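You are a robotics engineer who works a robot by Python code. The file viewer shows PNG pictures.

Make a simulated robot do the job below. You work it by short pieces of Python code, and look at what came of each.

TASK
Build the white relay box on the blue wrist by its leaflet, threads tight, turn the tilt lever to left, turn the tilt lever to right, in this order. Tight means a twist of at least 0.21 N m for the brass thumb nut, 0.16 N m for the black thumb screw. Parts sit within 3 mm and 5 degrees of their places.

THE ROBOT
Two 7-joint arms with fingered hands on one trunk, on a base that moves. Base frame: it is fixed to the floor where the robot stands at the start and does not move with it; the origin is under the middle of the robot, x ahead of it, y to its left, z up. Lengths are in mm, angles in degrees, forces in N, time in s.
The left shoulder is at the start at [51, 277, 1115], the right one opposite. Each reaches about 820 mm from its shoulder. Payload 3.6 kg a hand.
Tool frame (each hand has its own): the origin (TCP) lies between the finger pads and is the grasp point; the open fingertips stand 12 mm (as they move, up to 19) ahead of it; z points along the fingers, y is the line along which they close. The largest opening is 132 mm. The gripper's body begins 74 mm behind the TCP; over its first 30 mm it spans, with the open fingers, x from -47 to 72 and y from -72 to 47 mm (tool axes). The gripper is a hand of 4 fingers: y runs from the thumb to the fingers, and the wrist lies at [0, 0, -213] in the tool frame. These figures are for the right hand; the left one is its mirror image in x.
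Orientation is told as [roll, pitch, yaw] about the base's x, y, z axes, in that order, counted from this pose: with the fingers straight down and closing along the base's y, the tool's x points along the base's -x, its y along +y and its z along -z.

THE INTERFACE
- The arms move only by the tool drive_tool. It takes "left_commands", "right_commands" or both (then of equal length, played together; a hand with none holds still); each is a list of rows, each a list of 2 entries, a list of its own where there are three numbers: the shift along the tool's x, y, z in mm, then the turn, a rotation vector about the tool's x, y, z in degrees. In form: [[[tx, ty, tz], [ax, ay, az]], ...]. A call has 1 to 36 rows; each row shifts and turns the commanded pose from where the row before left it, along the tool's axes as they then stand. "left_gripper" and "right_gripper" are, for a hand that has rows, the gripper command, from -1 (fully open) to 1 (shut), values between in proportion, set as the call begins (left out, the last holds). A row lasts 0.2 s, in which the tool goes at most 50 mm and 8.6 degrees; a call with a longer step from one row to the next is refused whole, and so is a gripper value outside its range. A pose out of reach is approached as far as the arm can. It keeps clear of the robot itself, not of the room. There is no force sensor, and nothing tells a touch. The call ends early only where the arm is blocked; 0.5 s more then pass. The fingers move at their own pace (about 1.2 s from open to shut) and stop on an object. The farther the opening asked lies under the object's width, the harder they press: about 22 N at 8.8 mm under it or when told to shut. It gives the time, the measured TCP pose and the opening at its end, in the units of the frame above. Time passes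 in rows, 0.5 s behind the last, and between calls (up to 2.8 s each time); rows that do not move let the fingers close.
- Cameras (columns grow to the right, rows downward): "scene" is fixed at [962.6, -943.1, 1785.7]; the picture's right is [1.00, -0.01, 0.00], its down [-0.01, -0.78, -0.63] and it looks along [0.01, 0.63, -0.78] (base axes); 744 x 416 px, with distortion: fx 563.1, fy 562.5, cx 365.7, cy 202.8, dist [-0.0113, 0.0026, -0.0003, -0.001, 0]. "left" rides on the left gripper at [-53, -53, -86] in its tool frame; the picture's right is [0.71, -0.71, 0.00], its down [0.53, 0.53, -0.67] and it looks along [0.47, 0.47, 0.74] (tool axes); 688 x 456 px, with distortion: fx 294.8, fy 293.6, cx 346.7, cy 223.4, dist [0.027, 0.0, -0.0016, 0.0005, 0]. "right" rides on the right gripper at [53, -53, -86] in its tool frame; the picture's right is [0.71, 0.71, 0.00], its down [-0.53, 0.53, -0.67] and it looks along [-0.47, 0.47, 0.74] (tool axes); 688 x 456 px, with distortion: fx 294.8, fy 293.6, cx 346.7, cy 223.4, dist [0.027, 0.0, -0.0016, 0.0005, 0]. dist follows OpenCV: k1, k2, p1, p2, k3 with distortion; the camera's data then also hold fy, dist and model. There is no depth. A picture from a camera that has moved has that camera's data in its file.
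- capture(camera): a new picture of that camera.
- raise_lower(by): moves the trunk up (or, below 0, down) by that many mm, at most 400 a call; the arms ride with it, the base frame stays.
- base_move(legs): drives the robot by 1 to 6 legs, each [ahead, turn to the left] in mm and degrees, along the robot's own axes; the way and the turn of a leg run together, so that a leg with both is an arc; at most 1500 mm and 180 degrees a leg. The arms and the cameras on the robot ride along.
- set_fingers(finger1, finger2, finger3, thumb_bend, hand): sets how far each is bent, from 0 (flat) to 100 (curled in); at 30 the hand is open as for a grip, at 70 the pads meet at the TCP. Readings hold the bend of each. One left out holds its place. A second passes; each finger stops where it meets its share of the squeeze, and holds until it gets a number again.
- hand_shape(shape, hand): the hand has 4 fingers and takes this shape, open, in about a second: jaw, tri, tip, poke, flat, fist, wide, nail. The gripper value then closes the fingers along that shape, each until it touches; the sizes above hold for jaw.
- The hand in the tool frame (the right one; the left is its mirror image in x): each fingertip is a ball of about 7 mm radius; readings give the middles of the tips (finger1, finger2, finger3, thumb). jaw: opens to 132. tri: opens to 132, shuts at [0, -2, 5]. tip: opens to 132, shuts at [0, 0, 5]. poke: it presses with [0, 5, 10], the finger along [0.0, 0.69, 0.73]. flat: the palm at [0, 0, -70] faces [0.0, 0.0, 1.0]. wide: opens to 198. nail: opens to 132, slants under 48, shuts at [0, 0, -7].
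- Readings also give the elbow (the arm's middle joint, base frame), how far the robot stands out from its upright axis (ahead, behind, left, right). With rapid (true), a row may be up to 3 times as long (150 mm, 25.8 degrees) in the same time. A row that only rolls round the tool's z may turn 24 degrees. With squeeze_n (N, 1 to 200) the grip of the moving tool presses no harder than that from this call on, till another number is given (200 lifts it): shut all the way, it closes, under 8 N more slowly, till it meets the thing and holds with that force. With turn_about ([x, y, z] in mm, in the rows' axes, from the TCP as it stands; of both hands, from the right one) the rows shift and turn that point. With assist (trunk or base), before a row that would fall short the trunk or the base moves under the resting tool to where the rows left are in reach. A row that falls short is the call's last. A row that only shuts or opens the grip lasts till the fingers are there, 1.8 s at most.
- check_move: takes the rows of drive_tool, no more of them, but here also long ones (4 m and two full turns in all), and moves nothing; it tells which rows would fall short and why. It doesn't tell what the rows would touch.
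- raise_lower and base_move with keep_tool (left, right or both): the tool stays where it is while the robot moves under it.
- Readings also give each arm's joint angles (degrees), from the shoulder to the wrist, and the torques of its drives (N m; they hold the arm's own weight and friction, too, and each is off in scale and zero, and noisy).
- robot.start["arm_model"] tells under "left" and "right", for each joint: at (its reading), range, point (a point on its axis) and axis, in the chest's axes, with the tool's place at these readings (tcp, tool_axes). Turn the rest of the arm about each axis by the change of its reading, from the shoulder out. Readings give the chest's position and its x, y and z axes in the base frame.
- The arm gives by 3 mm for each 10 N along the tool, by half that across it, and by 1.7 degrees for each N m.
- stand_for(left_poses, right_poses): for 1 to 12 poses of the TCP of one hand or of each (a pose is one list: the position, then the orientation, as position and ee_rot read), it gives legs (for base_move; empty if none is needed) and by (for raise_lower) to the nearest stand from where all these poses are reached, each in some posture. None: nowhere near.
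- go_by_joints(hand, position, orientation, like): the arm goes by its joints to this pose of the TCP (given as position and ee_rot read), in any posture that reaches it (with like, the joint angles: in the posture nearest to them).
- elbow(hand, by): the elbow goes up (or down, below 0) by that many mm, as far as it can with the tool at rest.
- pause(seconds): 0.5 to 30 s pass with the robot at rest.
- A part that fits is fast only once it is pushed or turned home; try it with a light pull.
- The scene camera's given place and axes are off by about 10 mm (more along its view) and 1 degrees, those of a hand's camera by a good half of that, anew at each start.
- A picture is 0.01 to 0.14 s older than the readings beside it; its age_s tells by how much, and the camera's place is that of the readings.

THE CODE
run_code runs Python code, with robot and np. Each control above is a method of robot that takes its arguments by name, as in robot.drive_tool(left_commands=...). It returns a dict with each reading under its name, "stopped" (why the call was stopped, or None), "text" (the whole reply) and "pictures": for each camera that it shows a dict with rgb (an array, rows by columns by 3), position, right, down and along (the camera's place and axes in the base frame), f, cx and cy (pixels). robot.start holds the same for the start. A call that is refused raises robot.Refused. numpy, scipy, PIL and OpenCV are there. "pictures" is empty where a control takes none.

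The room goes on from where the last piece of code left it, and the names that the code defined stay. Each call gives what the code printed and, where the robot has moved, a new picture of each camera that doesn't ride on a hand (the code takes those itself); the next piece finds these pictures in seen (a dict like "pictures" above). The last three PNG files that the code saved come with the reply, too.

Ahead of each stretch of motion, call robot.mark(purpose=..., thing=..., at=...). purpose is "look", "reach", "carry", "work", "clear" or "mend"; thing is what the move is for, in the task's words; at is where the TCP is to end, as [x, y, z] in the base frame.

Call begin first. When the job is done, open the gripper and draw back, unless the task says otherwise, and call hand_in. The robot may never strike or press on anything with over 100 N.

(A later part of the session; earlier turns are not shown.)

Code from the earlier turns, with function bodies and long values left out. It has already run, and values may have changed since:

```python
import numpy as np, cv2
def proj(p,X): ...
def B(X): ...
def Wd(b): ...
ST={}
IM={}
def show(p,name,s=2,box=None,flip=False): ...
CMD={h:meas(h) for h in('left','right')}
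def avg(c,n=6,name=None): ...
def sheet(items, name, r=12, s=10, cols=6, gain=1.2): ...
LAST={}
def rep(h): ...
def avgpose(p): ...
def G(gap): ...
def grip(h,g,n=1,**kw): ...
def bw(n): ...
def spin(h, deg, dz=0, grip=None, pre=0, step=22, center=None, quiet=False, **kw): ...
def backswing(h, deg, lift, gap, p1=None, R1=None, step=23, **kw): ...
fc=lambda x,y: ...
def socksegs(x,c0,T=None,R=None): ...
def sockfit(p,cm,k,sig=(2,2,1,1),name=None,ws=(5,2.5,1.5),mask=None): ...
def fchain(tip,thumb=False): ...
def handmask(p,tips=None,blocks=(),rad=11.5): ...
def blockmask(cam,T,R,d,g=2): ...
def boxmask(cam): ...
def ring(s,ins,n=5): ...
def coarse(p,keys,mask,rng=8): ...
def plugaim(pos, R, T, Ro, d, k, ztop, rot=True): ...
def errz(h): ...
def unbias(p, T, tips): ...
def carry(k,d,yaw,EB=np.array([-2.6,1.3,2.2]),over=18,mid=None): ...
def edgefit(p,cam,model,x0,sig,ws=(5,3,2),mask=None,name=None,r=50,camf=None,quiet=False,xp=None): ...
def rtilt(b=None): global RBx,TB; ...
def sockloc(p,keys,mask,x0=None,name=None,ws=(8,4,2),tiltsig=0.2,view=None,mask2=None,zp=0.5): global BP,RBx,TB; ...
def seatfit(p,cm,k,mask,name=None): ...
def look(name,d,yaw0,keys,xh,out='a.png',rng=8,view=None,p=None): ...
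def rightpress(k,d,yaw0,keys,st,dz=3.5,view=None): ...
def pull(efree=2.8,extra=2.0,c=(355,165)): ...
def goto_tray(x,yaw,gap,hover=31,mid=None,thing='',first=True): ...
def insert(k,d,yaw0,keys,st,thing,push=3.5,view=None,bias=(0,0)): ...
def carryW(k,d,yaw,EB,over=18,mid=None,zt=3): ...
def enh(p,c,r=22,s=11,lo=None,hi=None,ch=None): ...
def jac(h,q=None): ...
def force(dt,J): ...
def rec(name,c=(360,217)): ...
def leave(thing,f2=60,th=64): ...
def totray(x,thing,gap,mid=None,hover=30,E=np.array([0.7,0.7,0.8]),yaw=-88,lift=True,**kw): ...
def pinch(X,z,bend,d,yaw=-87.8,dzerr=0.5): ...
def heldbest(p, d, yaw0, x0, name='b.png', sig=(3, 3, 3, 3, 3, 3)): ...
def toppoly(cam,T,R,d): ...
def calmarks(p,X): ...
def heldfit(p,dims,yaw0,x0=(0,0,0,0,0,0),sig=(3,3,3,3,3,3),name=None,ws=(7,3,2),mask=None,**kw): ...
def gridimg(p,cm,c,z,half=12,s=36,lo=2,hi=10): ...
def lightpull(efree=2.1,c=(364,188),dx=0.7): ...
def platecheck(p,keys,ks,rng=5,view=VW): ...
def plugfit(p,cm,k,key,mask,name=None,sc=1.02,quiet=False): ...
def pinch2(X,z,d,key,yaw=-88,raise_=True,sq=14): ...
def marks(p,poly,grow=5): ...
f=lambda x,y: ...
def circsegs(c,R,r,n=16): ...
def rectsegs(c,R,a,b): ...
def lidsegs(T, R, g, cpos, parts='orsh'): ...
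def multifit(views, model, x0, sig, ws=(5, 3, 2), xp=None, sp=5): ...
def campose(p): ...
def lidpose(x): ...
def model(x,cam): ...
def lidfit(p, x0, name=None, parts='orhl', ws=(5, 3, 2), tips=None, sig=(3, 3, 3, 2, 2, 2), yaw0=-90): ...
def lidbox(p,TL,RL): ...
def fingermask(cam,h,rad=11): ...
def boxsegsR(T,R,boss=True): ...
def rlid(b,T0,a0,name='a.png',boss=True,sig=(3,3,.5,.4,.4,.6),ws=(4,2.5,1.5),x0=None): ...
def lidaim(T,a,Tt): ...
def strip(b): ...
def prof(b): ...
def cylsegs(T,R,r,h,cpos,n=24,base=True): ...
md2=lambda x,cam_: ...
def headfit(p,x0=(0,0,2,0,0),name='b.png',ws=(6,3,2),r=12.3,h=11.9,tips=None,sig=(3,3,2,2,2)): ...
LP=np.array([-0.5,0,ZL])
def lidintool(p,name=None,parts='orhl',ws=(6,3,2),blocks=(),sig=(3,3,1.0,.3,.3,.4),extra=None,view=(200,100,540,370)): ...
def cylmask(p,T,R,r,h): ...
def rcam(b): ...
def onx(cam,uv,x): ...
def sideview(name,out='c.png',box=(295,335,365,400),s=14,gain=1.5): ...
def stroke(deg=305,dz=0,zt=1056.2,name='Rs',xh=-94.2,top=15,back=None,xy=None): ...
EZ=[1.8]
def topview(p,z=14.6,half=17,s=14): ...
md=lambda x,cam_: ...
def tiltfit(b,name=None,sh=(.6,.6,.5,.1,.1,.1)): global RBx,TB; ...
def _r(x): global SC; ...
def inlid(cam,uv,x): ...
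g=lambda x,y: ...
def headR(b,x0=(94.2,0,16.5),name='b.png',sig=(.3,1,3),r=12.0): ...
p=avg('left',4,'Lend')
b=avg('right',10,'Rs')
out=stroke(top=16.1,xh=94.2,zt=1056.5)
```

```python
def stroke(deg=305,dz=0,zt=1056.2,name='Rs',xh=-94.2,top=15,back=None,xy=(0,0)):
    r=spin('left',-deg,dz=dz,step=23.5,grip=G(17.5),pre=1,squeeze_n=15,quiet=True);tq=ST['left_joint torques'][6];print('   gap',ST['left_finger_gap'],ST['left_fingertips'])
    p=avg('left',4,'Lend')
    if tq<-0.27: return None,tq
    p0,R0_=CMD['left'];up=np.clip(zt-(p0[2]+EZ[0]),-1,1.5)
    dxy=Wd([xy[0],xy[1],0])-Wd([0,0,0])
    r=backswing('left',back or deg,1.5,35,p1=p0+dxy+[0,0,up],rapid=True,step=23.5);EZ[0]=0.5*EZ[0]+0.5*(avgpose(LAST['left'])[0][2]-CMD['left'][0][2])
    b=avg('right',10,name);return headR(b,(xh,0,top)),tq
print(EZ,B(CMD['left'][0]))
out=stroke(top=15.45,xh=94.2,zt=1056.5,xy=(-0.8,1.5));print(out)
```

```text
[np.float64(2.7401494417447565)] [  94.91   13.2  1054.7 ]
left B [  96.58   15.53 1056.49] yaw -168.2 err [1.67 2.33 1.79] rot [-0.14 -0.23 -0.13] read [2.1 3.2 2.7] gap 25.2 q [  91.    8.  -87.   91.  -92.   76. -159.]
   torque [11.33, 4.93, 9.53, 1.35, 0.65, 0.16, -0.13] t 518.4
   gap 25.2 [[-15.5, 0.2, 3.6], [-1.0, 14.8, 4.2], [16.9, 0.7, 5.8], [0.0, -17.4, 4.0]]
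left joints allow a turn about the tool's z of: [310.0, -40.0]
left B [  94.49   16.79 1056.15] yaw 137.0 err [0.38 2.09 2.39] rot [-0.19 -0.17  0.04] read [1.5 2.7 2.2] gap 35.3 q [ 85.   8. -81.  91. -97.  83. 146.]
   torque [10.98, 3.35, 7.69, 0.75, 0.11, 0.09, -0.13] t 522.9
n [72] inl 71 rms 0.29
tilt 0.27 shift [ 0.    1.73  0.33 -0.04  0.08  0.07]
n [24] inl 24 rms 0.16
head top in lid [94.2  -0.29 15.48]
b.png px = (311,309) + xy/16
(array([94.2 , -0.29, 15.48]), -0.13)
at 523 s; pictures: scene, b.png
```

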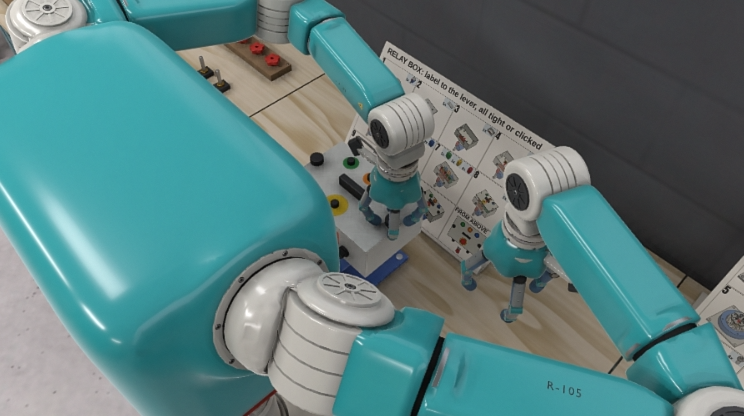

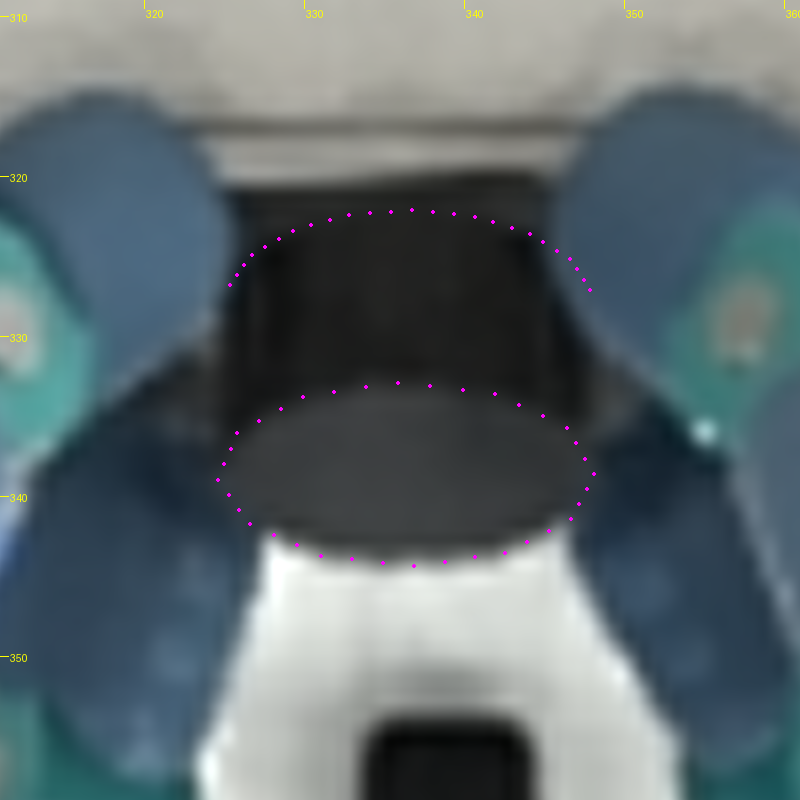

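```python
out=stroke(top=14.85,xh=94.2,zt=1056.3,xy=(0,0),back=250);print(out)
```

```text
left B [  95.18   15.03 1055.24] yaw -167.5 err [1.07 0.33 1.48] rot [-0.16 -0.27  0.6 ] read [1.6 0.5 2. ] gap 23.9 q [  91.    9.  -87.   91.  -91.   76. -158.]
   torque [11.77, 4.84, 8.18, 0.84, 0.1, 0.55, -0.4] t 527.0
   gap 23.9 [[-15.4, 0.6, 4.2], [0.7, 16.6, 4.2], [16.1, 0.1, 4.0], [-0.5, -15.5, 4.2]]
(None, -0.4)
at 527 s; pictures: scene
```

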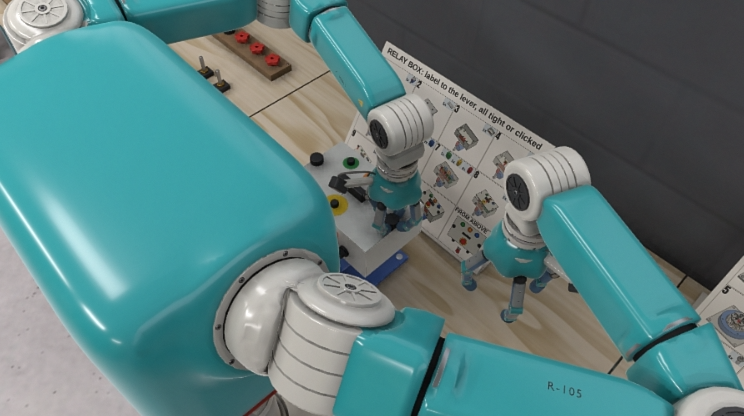

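```python
r=robot.capture(camera='right');print([k for k in r.keys()]);print(r['text'][:600])
b=avg('right',10,'Rs');hx=headR(b,(94.2,0,14.8))
show(b['rgb']*1.4,'c.png',12,(295,305,380,385),flip=True)
show(IM['Lend']['rgb']*1.3,'a.png',5,(290,140,450,280))
```

```text
['stopped', 'text', 'taken', 'pictures']
taken
n [70] inl 70 rms 0.25
tilt 0.06 shift [ 0.25  1.89  0.33 -0.04  0.08  0.03]
n [10] inl 10 rms 0.15
head top in lid [94.2  -0.11 14.8 ]
b.png px = (311,309) + xy/16
at 527 s; pictures: b.png, c.png, a.png
```

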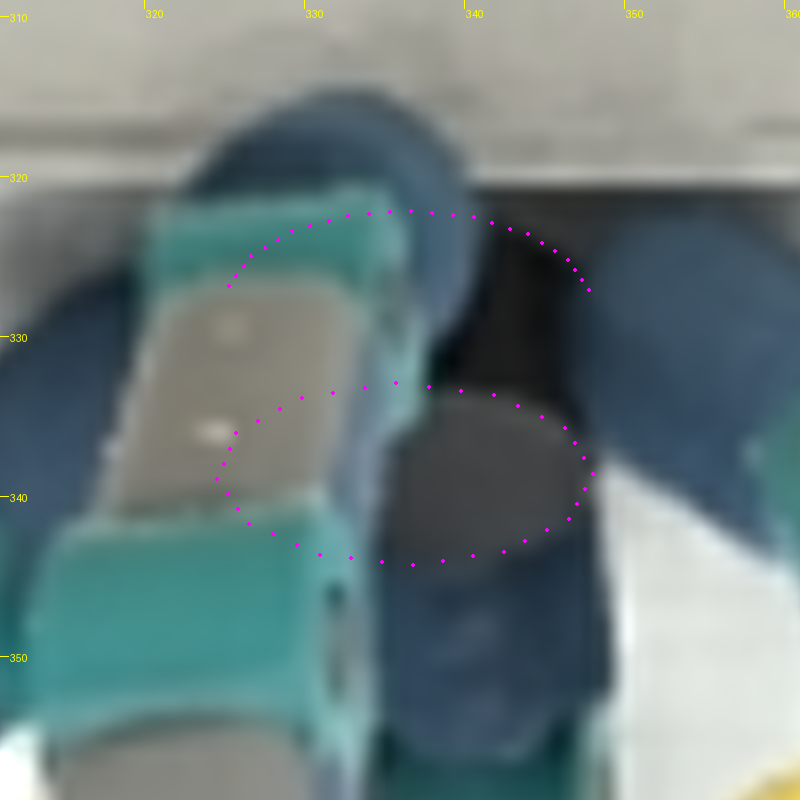

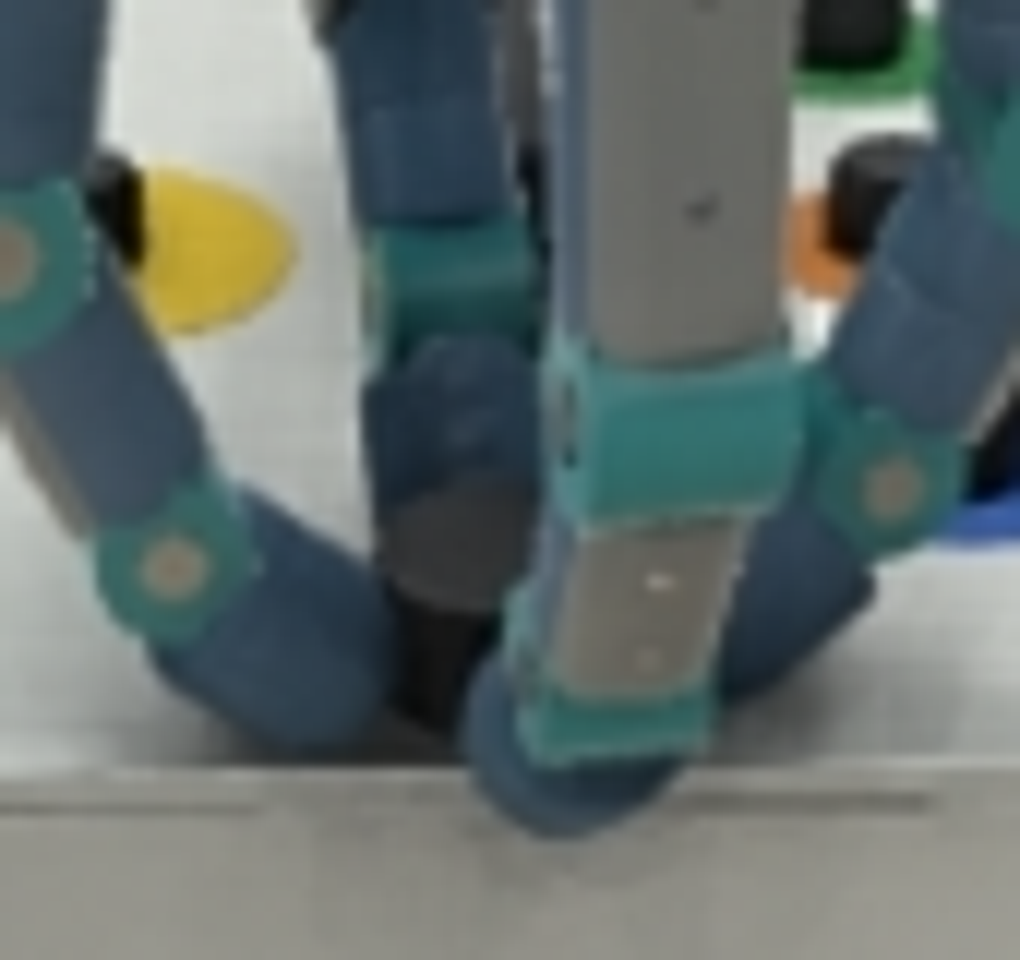

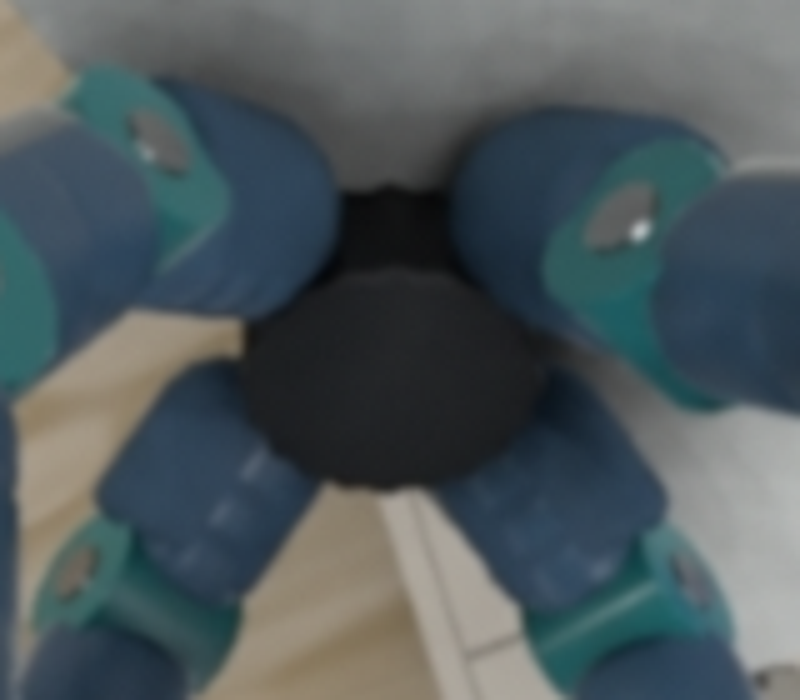

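```python
r=spin('left',-8,step=4,grip=1.0,pre=1,squeeze_n=22);print(ST['left_finger_gap'],ST['left_fingertips'])
p=avg('left',4,'Lend2');sheet([('a',IM['Lend'],(369,210)),('b',p,(369,210))],'a.png',r=50,s=6,cols=2)
```

```text
left joints allow a turn about the tool's z of: [0.0, -340.0]
left B [  94.91   15.01 1055.15] yaw -175.1 err [0.81 0.31 1.39] rot [-0.33 -0.26  0.97] read [1.3 0.5 1.9] gap 23.8 q [  91.    9.  -87.   91.  -91.   76. -166.]
   torque [12.22, 5.97, 8.83, 0.9, 0.06, 0.45, -0.35] t 527.9
23.8 [[-15.4, 0.6, 4.2], [0.7, 16.6, 4.2], [16.1, 0.1, 4.0], [0.6, -16.6, 2.8]]
at 528 s; pictures: scene, a.png
```

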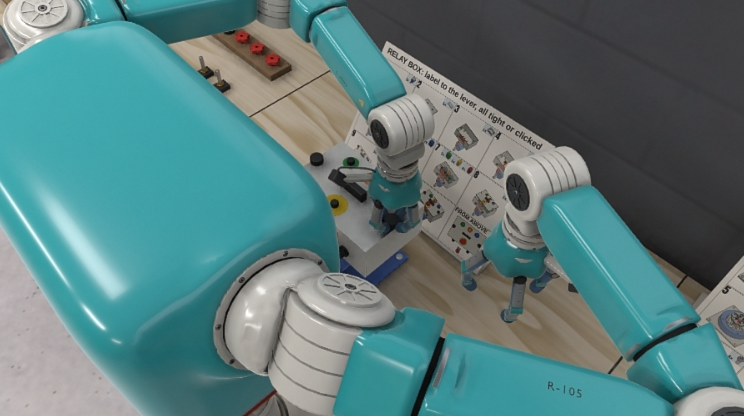

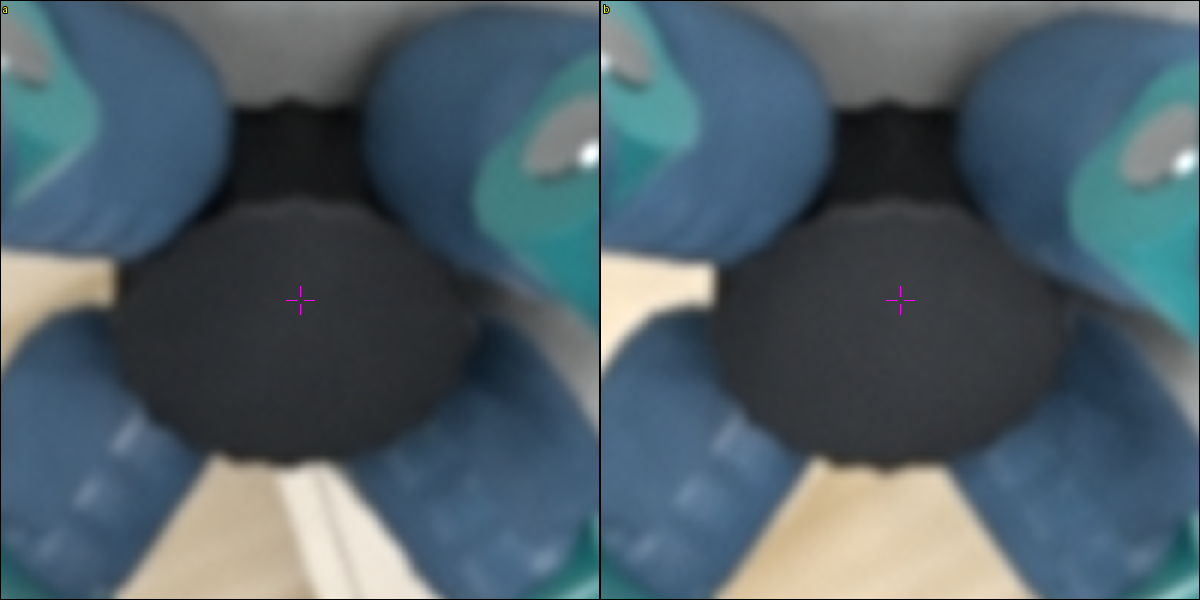

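```python
r=backswing('left',60,1.0,35,p1=CMD['left'][0]+[0,0,0.6],rapid=True,step=20);print(errz('left'))
b=avg('right',10,'Rs');hx=headR(b,(94.2,0,14.8))
show(b['rgb']*1.4,'c.png',12,(295,305,380,385),flip=True)
```

```text
left joints allow a turn about the tool's z of: [60.0, -280.0]
left B [  95.39   15.31 1056.62] yaw -116.0 err [1.28 0.61 2.26] rot [-0.13 -0.19  0.07] read [1.3 0.9 2.4] gap 35.1 q [  91.    9.  -86.   91.  -92.   77. -107.]
   torque [10.55, 4.9, 7.96, 0.73, 0.23, 0.12, -0.09] t 529.8
2.3495847911185592
n [82] inl 82 rms 0.31
tilt 0.06 shift [ 0.26  1.86  0.24 -0.06  0.07  0.03]
n [25] inl 25 rms 0.25
head top in lid [94.19 -0.03 15.13]
b.png px = (311,310) + xy/16
at 530 s; pictures: scene, b.png, c.png
```

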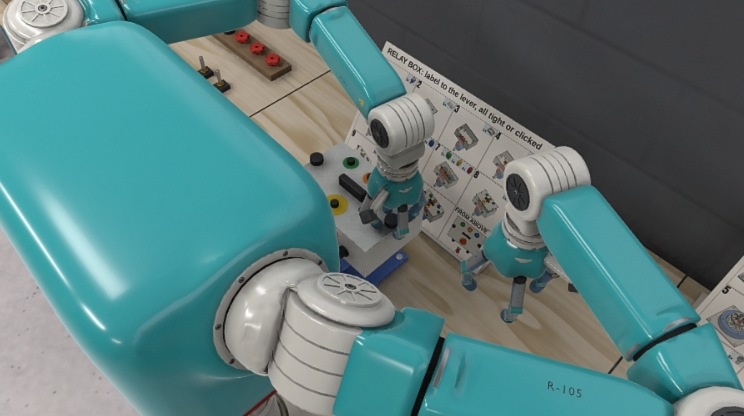

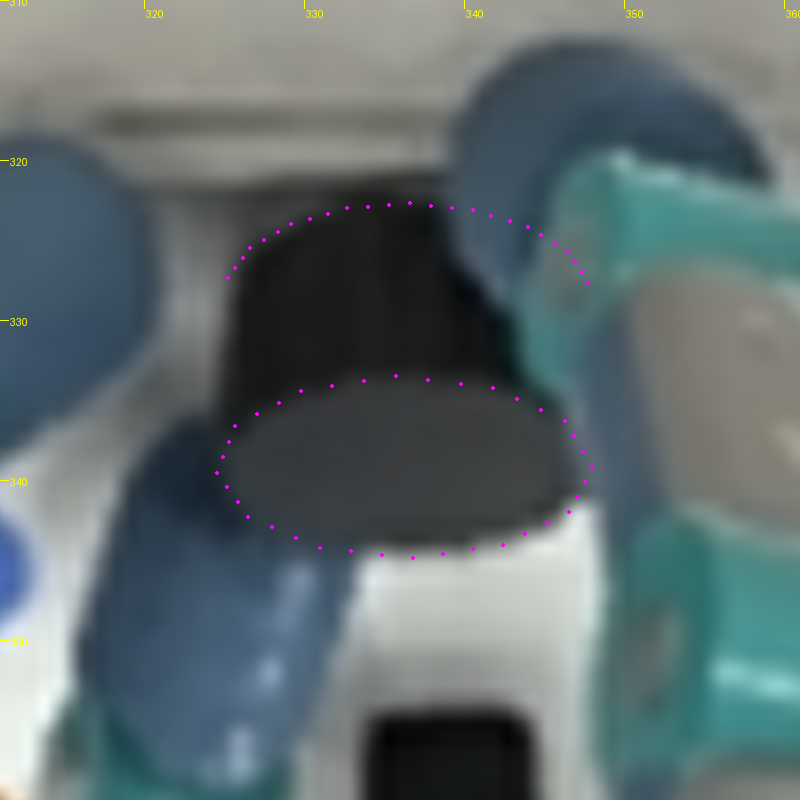

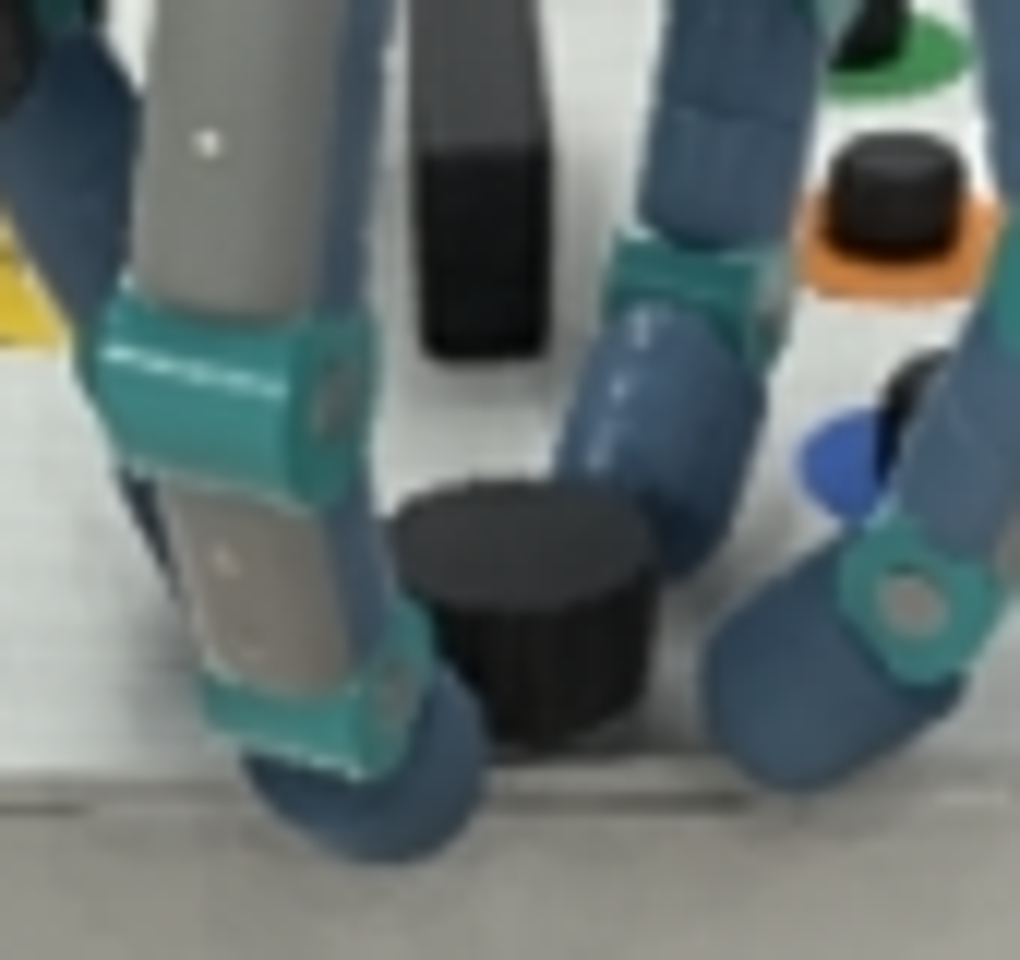

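```python
grip('left',1,squeeze_n=22);print(ST['left_joint torques']);rep('left')
pa=avg('left',4,'La')
r=spin('left',-12,step=6,quiet=True);print(ST['left_finger_gap'],ST['left_fingertips'])
pb=avg('left',4,'Lb');sheet([('grip',pa,(369,210)),('-12',pb,(369,210))],'a.png',r=50,s=6,cols=2)
b=avg('right',10,'Rs');show(b['rgb']*1.4,'c.png',12,(295,305,380,385),flip=True)
```

```text
left t 531.8 gap 21.3 [65.0, 65.0, 65.0, 63.0] [[-16.0, -0.1, 4.3], [0.2, 15.8, 5.4], [16.4, 0.9, 4.6], [-0.1, -15.8, 4.6]]
[13.4, 4.39, 11.74, 0.56, 0.19, 0.02, -0.14]
left B [  95.38   16.28 1055.31] yaw -116.3 err [1.27 1.58 0.95] rot [-0.18 -0.08 -0.23] read [2.  2.3 1.5] gap 21.3 q [  91.    9.  -86.   91.  -92.   77. -107.]
left B [  94.28   15.83 1055.66] yaw -127.1 err [0.18 1.13 1.3 ] rot [-0.26  0.06  0.91] read [2.  2.3 1.8] gap 21.3 q [  91.    9.  -86.   91.  -91.   77. -118.]
   torque [13.96, 5.47, 12.7, 1.36, 0.31, 0.2, -0.36] t 533.1
21.3 [[-16.0, -0.1, 4.3], [0.2, 15.8, 5.4], [16.4, 0.9, 4.6], [-0.1, -15.8, 4.6]]
at 533 s; pictures: scene, a.png, c.png
```

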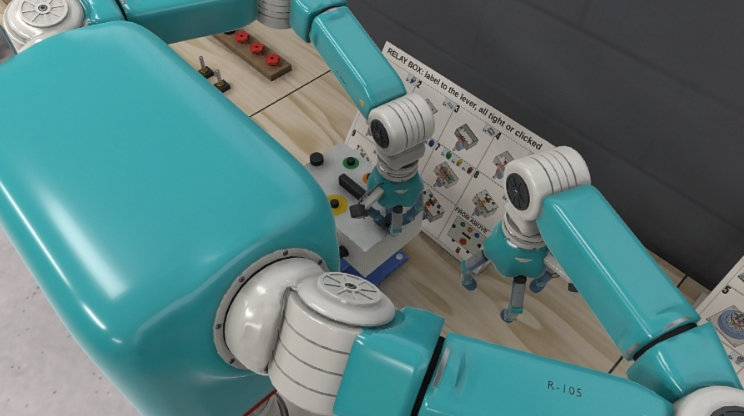

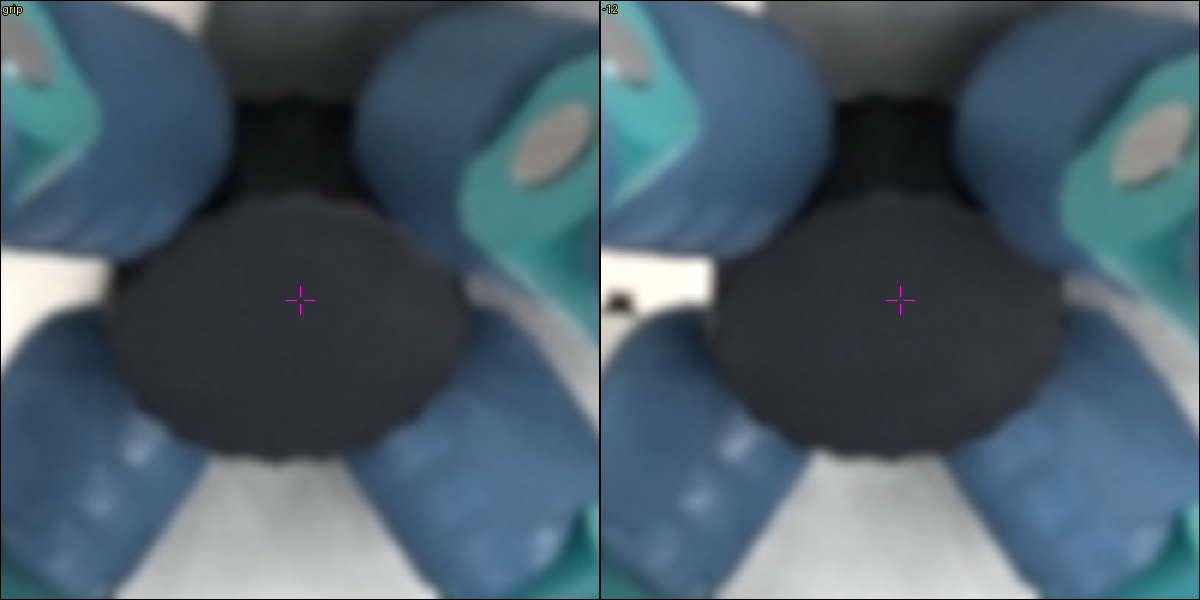

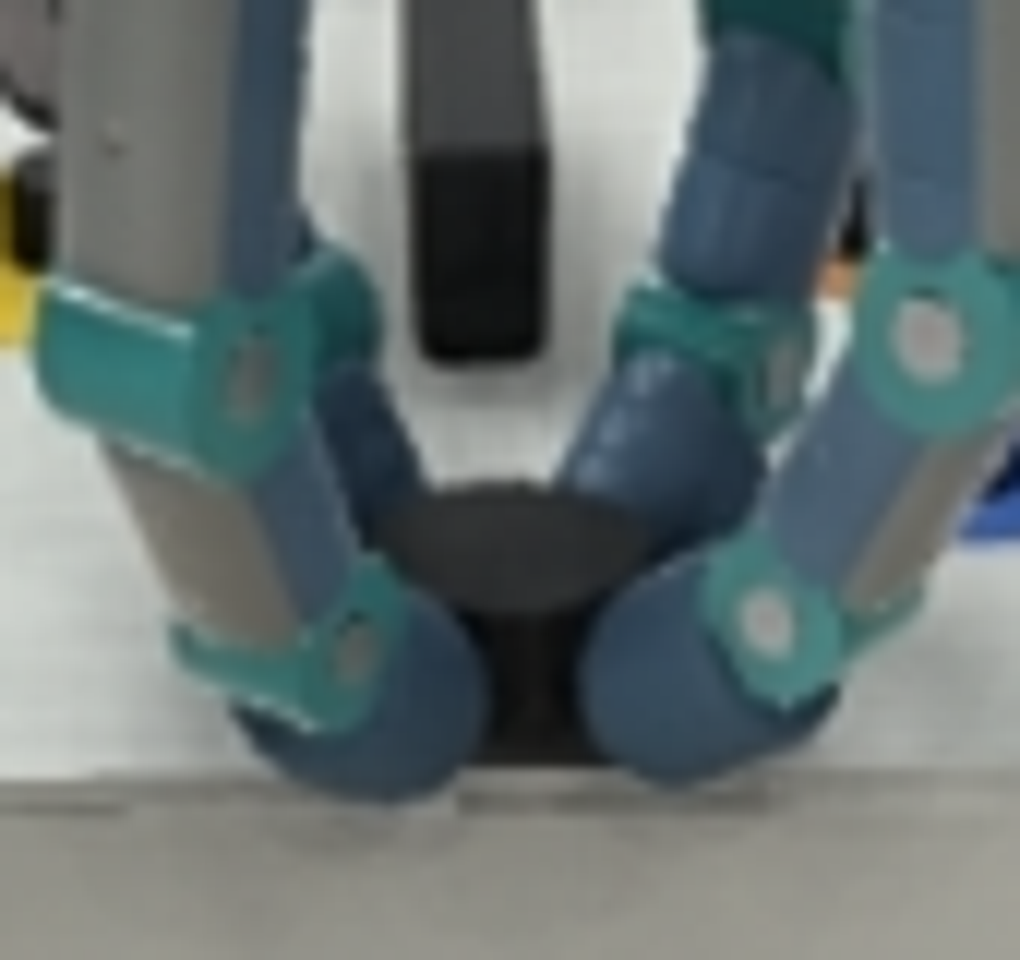

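```python
r=spin('left',-9,step=4.5,quiet=True);print(ST['left_finger_gap'],ST['left_fingertips'])
pc=avg('left',6,'Lc')
def knurl(p,c=(367.3,213.0)):
    im=cv2.cvtColor(np.clip(p['rgb'],0,255).astype(np.uint8),cv2.COLOR_RGB2GRAY).astype(float)
    return im
sheet([('grip',pa,(368,228)),('-12',pb,(368,228)),('-21',pc,(368,228)),('grip',pa,(368,188)),('-12',pb,(368,188)),('-21',pc,(368,188))],'a.png',r=22,s=11,cols=3)
b=avg('right',10,'Rs');hx=headR(b,(94.2,0,14.8))
```

```text
left B [  95.53   15.89 1056.49] yaw -136.3 err [1.42 1.19 2.13] rot [-0.17 -0.11  0.79] read [1.9 2.3 1.9] gap 21.3 q [  91.    9.  -86.   91.  -92.   77. -127.]
   torque [14.03, 4.54, 13.1, 0.8, 0.13, 0.16, -0.52] t 533.9
21.3 [[-16.0, -0.1, 4.3], [0.2, 15.8, 5.4], [16.4, 0.9, 4.6], [-0.1, -15.8, 4.6]]
n [89] inl 89 rms 0.30
tilt -0.09 shift [ 0.09  1.78  0.38 -0.04  0.1   0.06]
n [11] inl 11 rms 0.21
head top in lid [94.2  -0.02 14.82]
b.png px = (312,310) + xy/16
at 534 s; pictures: scene, a.png, b.png
```

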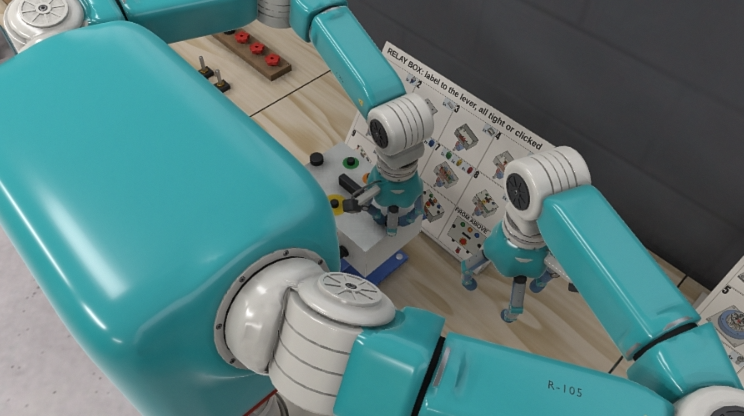

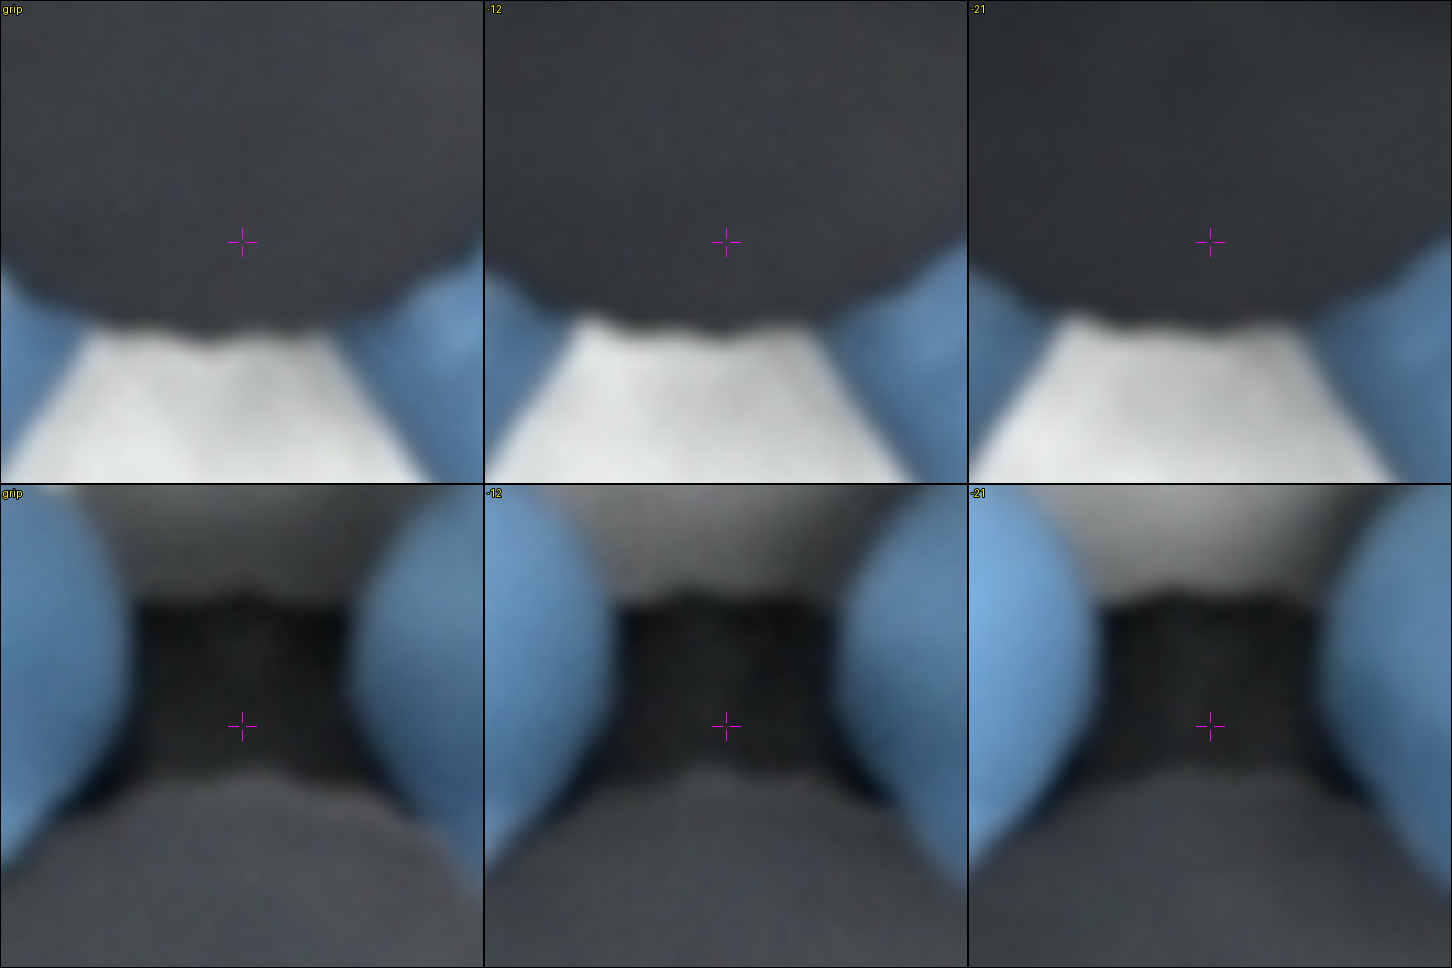

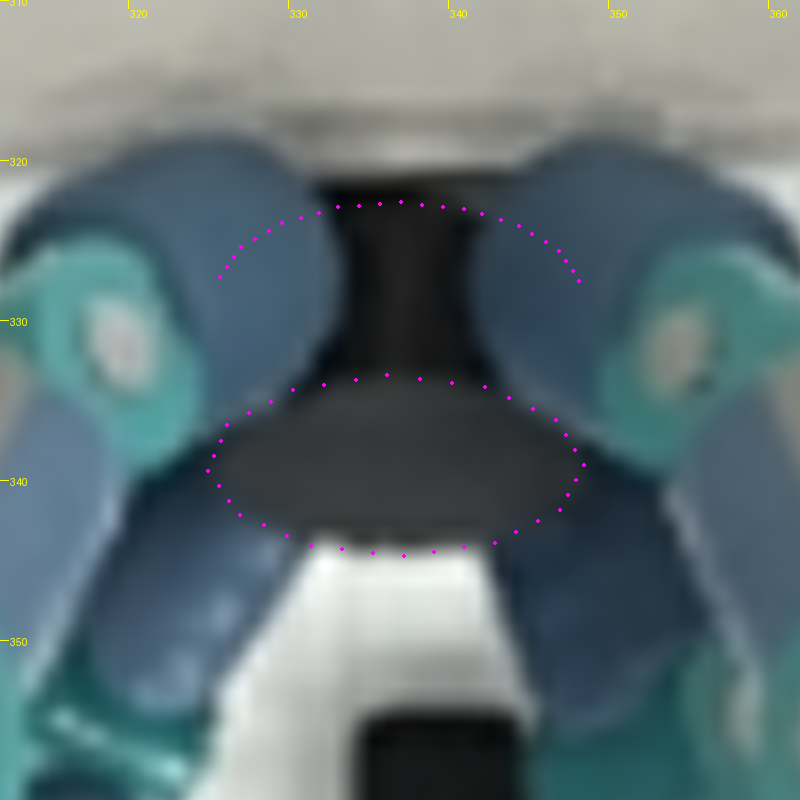

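```python
print(list(IM.keys()))
CAP0={'red':(-205,-82),'orange':(-236,-58),'green':(-295,-107),'blue':(-343,-108)}
def vis(p,X):
    d=(X-np.array(p['position']))@np.array(p['along']);uv=proj(p,X)[0];return d,uv
good={}
for k,p in IM.items():
    if not isinstance(p,dict) or p.get('cam')!='left':continue
    o=[]
    for n,c in CAP0.items():
        d,uv=vis(p,Wd([*c,852]))
        if 40<d<330 and 20<uv[0]<668 and 20<uv[1]<350:o.append((n,int(d),uv.round().astype(int).tolist()))
    if o:good[k]=o;print(k,B(avgpose(p)[0]).round(),o)
```

```text
['L1', 'R1', 'R2', 'R0', 'L0', 'R3', 'R4', 'S', 'L2', 'L3', 'L4', 'L5', 'L6', 'L7', 'R5', 'L8', 'R6', 'L9', 'R7', 'L10', 'R8', 'L11', 'R9', 'R10', 'R11', 'R12', 'R13', 'L12', 'R14', 'R15', 'L13', 'R16', 'L14', 'L15', 'L16', 'R17', 'L17', 'L18', 'R18', 'R19', 'R20', 'L19', 'R21', 'L20', 'Rn2', 'L21', 'L22', 'L23', 'L24', 'L25', 'Rn3', 'L26', 'Rn4', 'L27', 'L28', 'L29', 'L30', 'L31', 'Rn5', 'R22', 'L32', 'R23', 'R24', 'R25', 'R26', 'R27', 'R28', 'R29', 'R30', 'R31', 'R32', 'R33', 'R34', 'R35', 'R36', 'L33', 'R37', 'L34', 'L35', 'L36', 'R38', 'L37', 'L38', 'L39', 'L40', 'L41', 'L42', 'L43', 'L44', 'Li', 'Lj', 'Lk', 'Lt', 'L45', 'L46', 'L47', 'Lg', 'Lh', 'Lk2', 'Lk3', 'Lk4', 'Lk5', 'Lu', 'Lj2', 'Lafter', 'tipsafter', 'Lm', 'Lm2', 'Lj3', 'Lpa', 'Lpb', 'Lj4', 'Lq', 'Lall', 'Rall', 'Ll0', 'Ll1', 'Ll2', 'Ll3', 'Ll4', 'Ll5', 'Rl5', 'Ll6', 'Rl6', 'Ll7', 'Rl7', 'Ll8', 'Rl8', 'Ll9', 'Rl9', 'Ll10', 'tips10', 'Ls1', 'Ls2', 'Ls3', 'Rs3', 'Ls4', 'Rs4', 'Ls5', 'Rs5', 'Ls6', 'Rs6', 'Ls7', 'Rs7', 'Ls8', 'Rs8', 'Lend', 'Rs', 'LsA', 'LsB', 'LsC', 'LsD', 'Rn', 'Lend2', 'La', 'Lb', 'Lc']
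L11 [-218.    6. 1003.] [('red', 233, [235, 105]), ('orange', 212, [257, 61])]
L12 [-217.    7. 1002.] [('red', 232, [234, 104]), ('orange', 212, [256, 60])]
L13 [-253. -107.  924.] [('red', 198, [385, 202]), ('orange', 177, [429, 161]), ('green', 138, [347, 48])]
L14 [-252. -107.  853.] [('red', 144, [399, 289]), ('orange', 123, [465, 245]), ('green', 84, [348, 102])]
L15 [-252. -108.  898.] [('red', 178, [390, 227]), ('orange', 157, [441, 184]), ('green', 118, [350, 61])]
L19 [-389. -128.  903.] [('green', 136, [553, 111]), ('blue', 137, [446, 114])]
L30 [-24.  13. 981.] [('red', 303, [490, 231]), ('orange', 329, [467, 254])]
L32 [-287.   50.  952.] [('red', 210, [561, 162]), ('orange', 214, [502, 169]), ('green', 265, [463, 242]), ('blue', 288, [420, 267])]
L33 [-331.  -10.  910.] [('red', 249, [388, 299]), ('orange', 223, [388, 269]), ('green', 217, [286, 262]), ('blue', 195, [227, 228])]
L34 [-334.   -7.  872.] [('red', 224, [392, 347]), ('orange', 198, [392, 319]), ('green', 191, [276, 312]), ('blue', 169, [207, 279])]
L35 [-335.   -8.  894.] [('red', 241, [389, 319]), ('orange', 215, [389, 291]), ('green', 208, [283, 283]), ('blue', 186, [221, 250])]
L43 [-381.  -10.  901.] [('red', 268, [421, 331]), ('orange', 242, [424, 307]), ('green', 235, [331, 301]), ('blue', 212, [283, 273])]
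Lk [  -6.  -15. 1027.] [('red', 308, [526, 181])]
L45 [ -50.   44. 1046.] [('red', 238, [93, 31])]
L46 [ -50.   44. 1046.] [('red', 238, [93, 31])]
Lk2 [  -6.  -16. 1029.] [('red', 310, [525, 181])]
Lk3 [  -5.  -16. 1024.] [('red', 305, [530, 184])]
Lk4 [  -6.  -17. 1028.] [('red', 310, [524, 182])]
Lk5 [  -6.  -16. 1030.] [('red', 310, [525, 180])]
Lu [  -7.  -17. 1042.] [('red', 319, [519, 174])]
Lj2 [  -5.  -16. 1024.] [('red', 306, [529, 184])]
Lafter [ -62.  -15. 1075.] [('red', 317, [486, 126])]
Lm2 [ -63.  -18. 1031.] [('red', 285, [498, 145]), ('orange', 311, [489, 180]), ('green', 316, [560, 187])]
Lj3 [ -63.  -19. 1023.] [('red', 279, [502, 151]), ('orange', 304, [493, 186]), ('green', 309, [566, 192])]
Lj4 [  28.  -16. 1023.] [('red', 326, [534, 200])]
Lq [ -34.  -16. 1039.] [('red', 302, [513, 157]), ('orange', 328, [503, 189])]
Ll4 [-380.  281.  906.] [('orange', 294, [656, 349])]
Ll6 [  -0.   13. 1065.] [('red', 324, [545, 155])]
Ll7 [  -2.   13. 1057.] [('red', 317, [548, 158])]
Ll8 [  -1.   13. 1058.] [('red', 318, [548, 157])]
Ll9 [  -1.   13. 1055.] [('red', 315, [551, 159])]
Ls1 [-331.  -60.  879.] [('red', 217, [317, 323]), ('orange', 196, [350, 299]), ('green', 156, [258, 236]), ('blue', 124, [233, 155])]
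Ls2 [-331.  -60.  853.] [('orange', 177, [349, 337]), ('green', 137, [245, 275]), ('blue', 105, [211, 191])]
LsC [ -94.   10. 1056.] [('red', 328, [444, 163])]
LsD [ -93.   10. 1056.] [('red', 314, [463, 146])]
at 534 s; pictures: none, as the robot has not moved
```

```python
it=[]
for n,ks in [('red',['L13','L14','L15','Ls1']),('orange',['L13','L14','L15','Ls1']),('green',['L13','L14','L19','Ls1']),('blue',['L19','L34','Ls1','Ls2'])]:
    for k in ks:
        it.append((n+' '+k,IM[k],vis(IM[k],Wd([*CAP0[n],852]))[1]))
sheet(it,'a.png',r=62,s=3,cols=4)
```

```text
at 534 s; pictures: a.png
```

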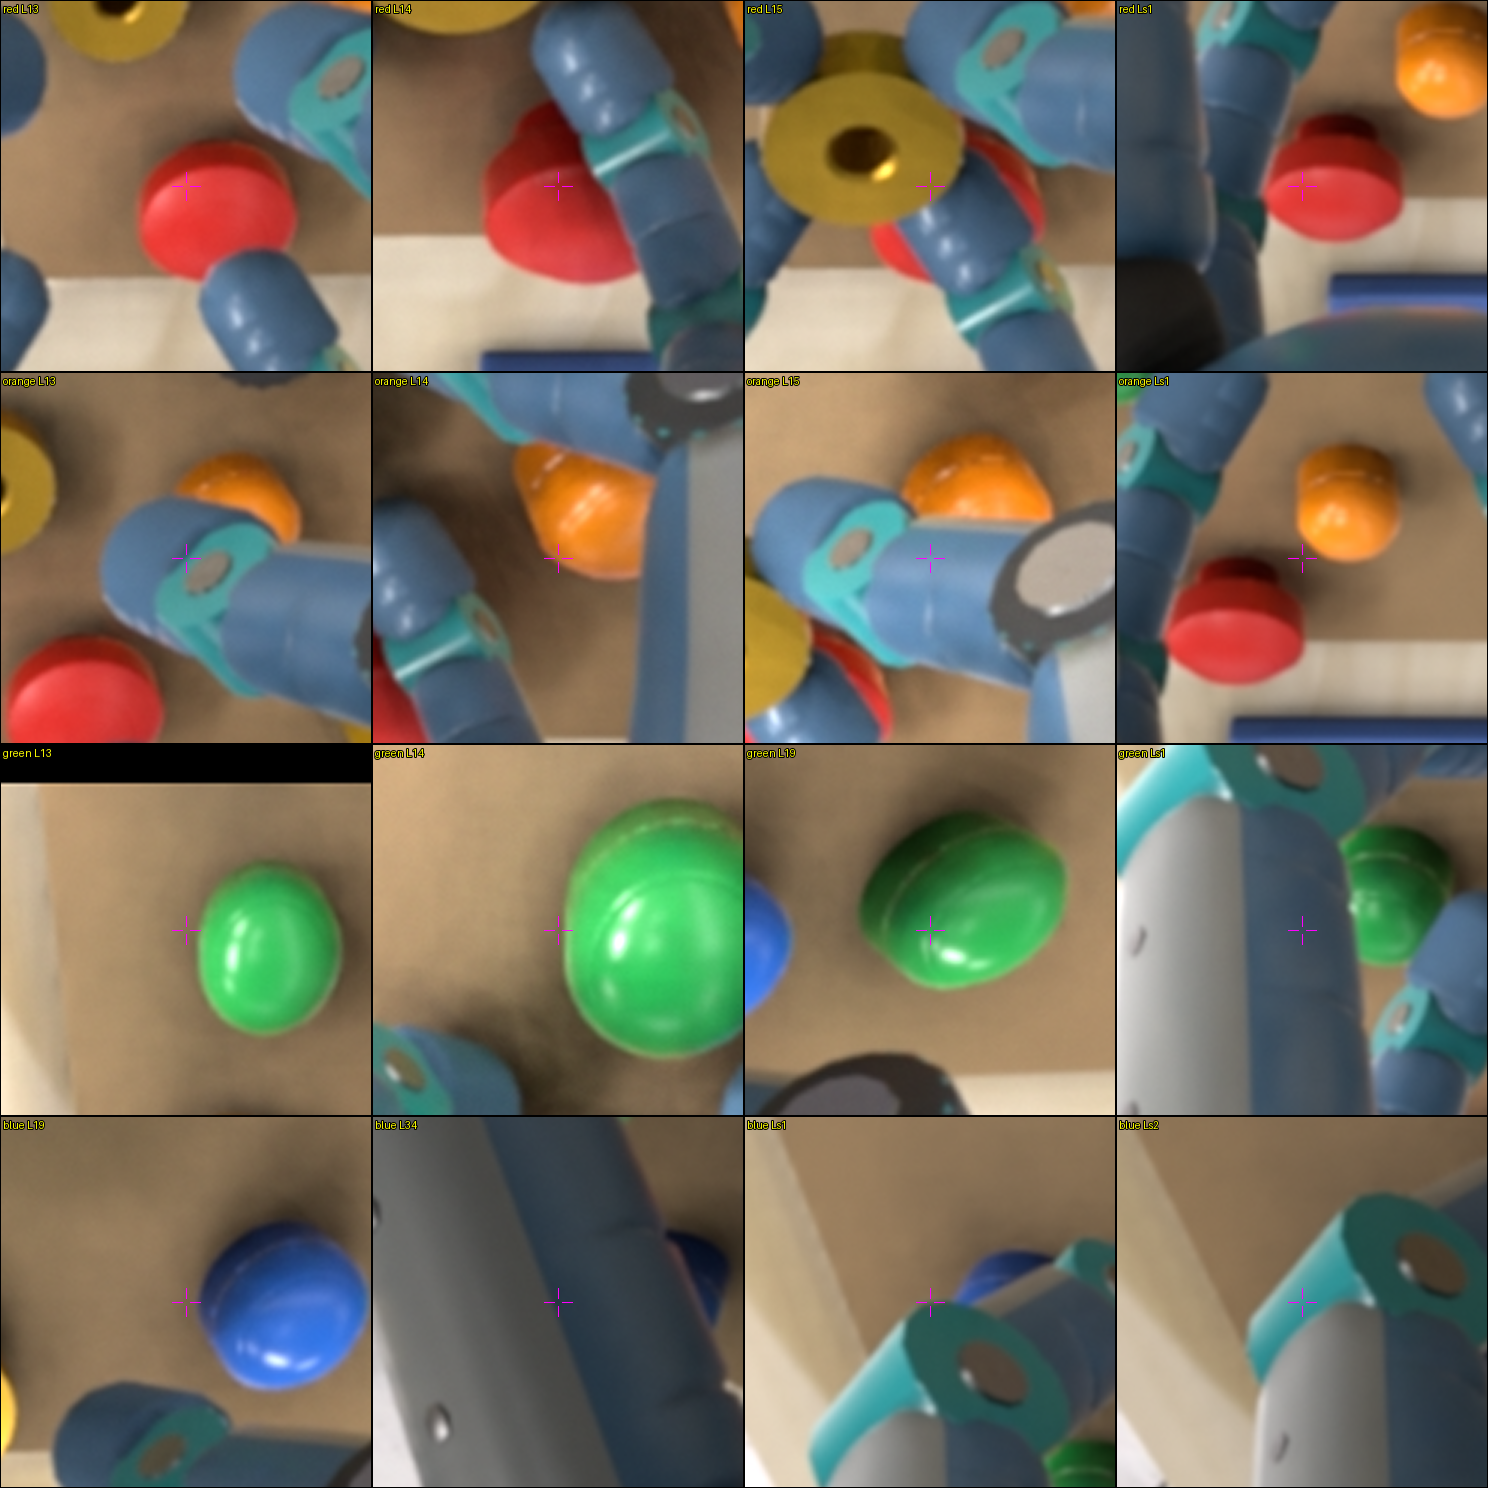

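```python
it=[]
for n,ks in [('red',['L11','L32','L33','L35']),('red',['L43','Ls1','L13','L34']),('orange',['L11','L32','L33','L35']),('orange',['L43','Ls1','Ls2','L34'])]:
    for k in ks:
        it.append((n+' '+k,IM[k],vis(IM[k],Wd([CAP0[n][0],CAP0[n][1]+7,852]))[1]))
sheet(it,'a.png',r=36,s=5,cols=4)
it=[]
for n,ks in [('green',['L32','L33','L35','L43']),('blue',['L32','L33','L35','L43'])]:
    for k in ks:
        it.append((n+' '+k,IM[k],vis(IM[k],Wd([CAP0[n][0],CAP0[n][1]+12,852]))[1]))
sheet(it,'b.png',r=36,s=5,cols=4)
```

```text
at 534 s; pictures: a.png, b.png
```

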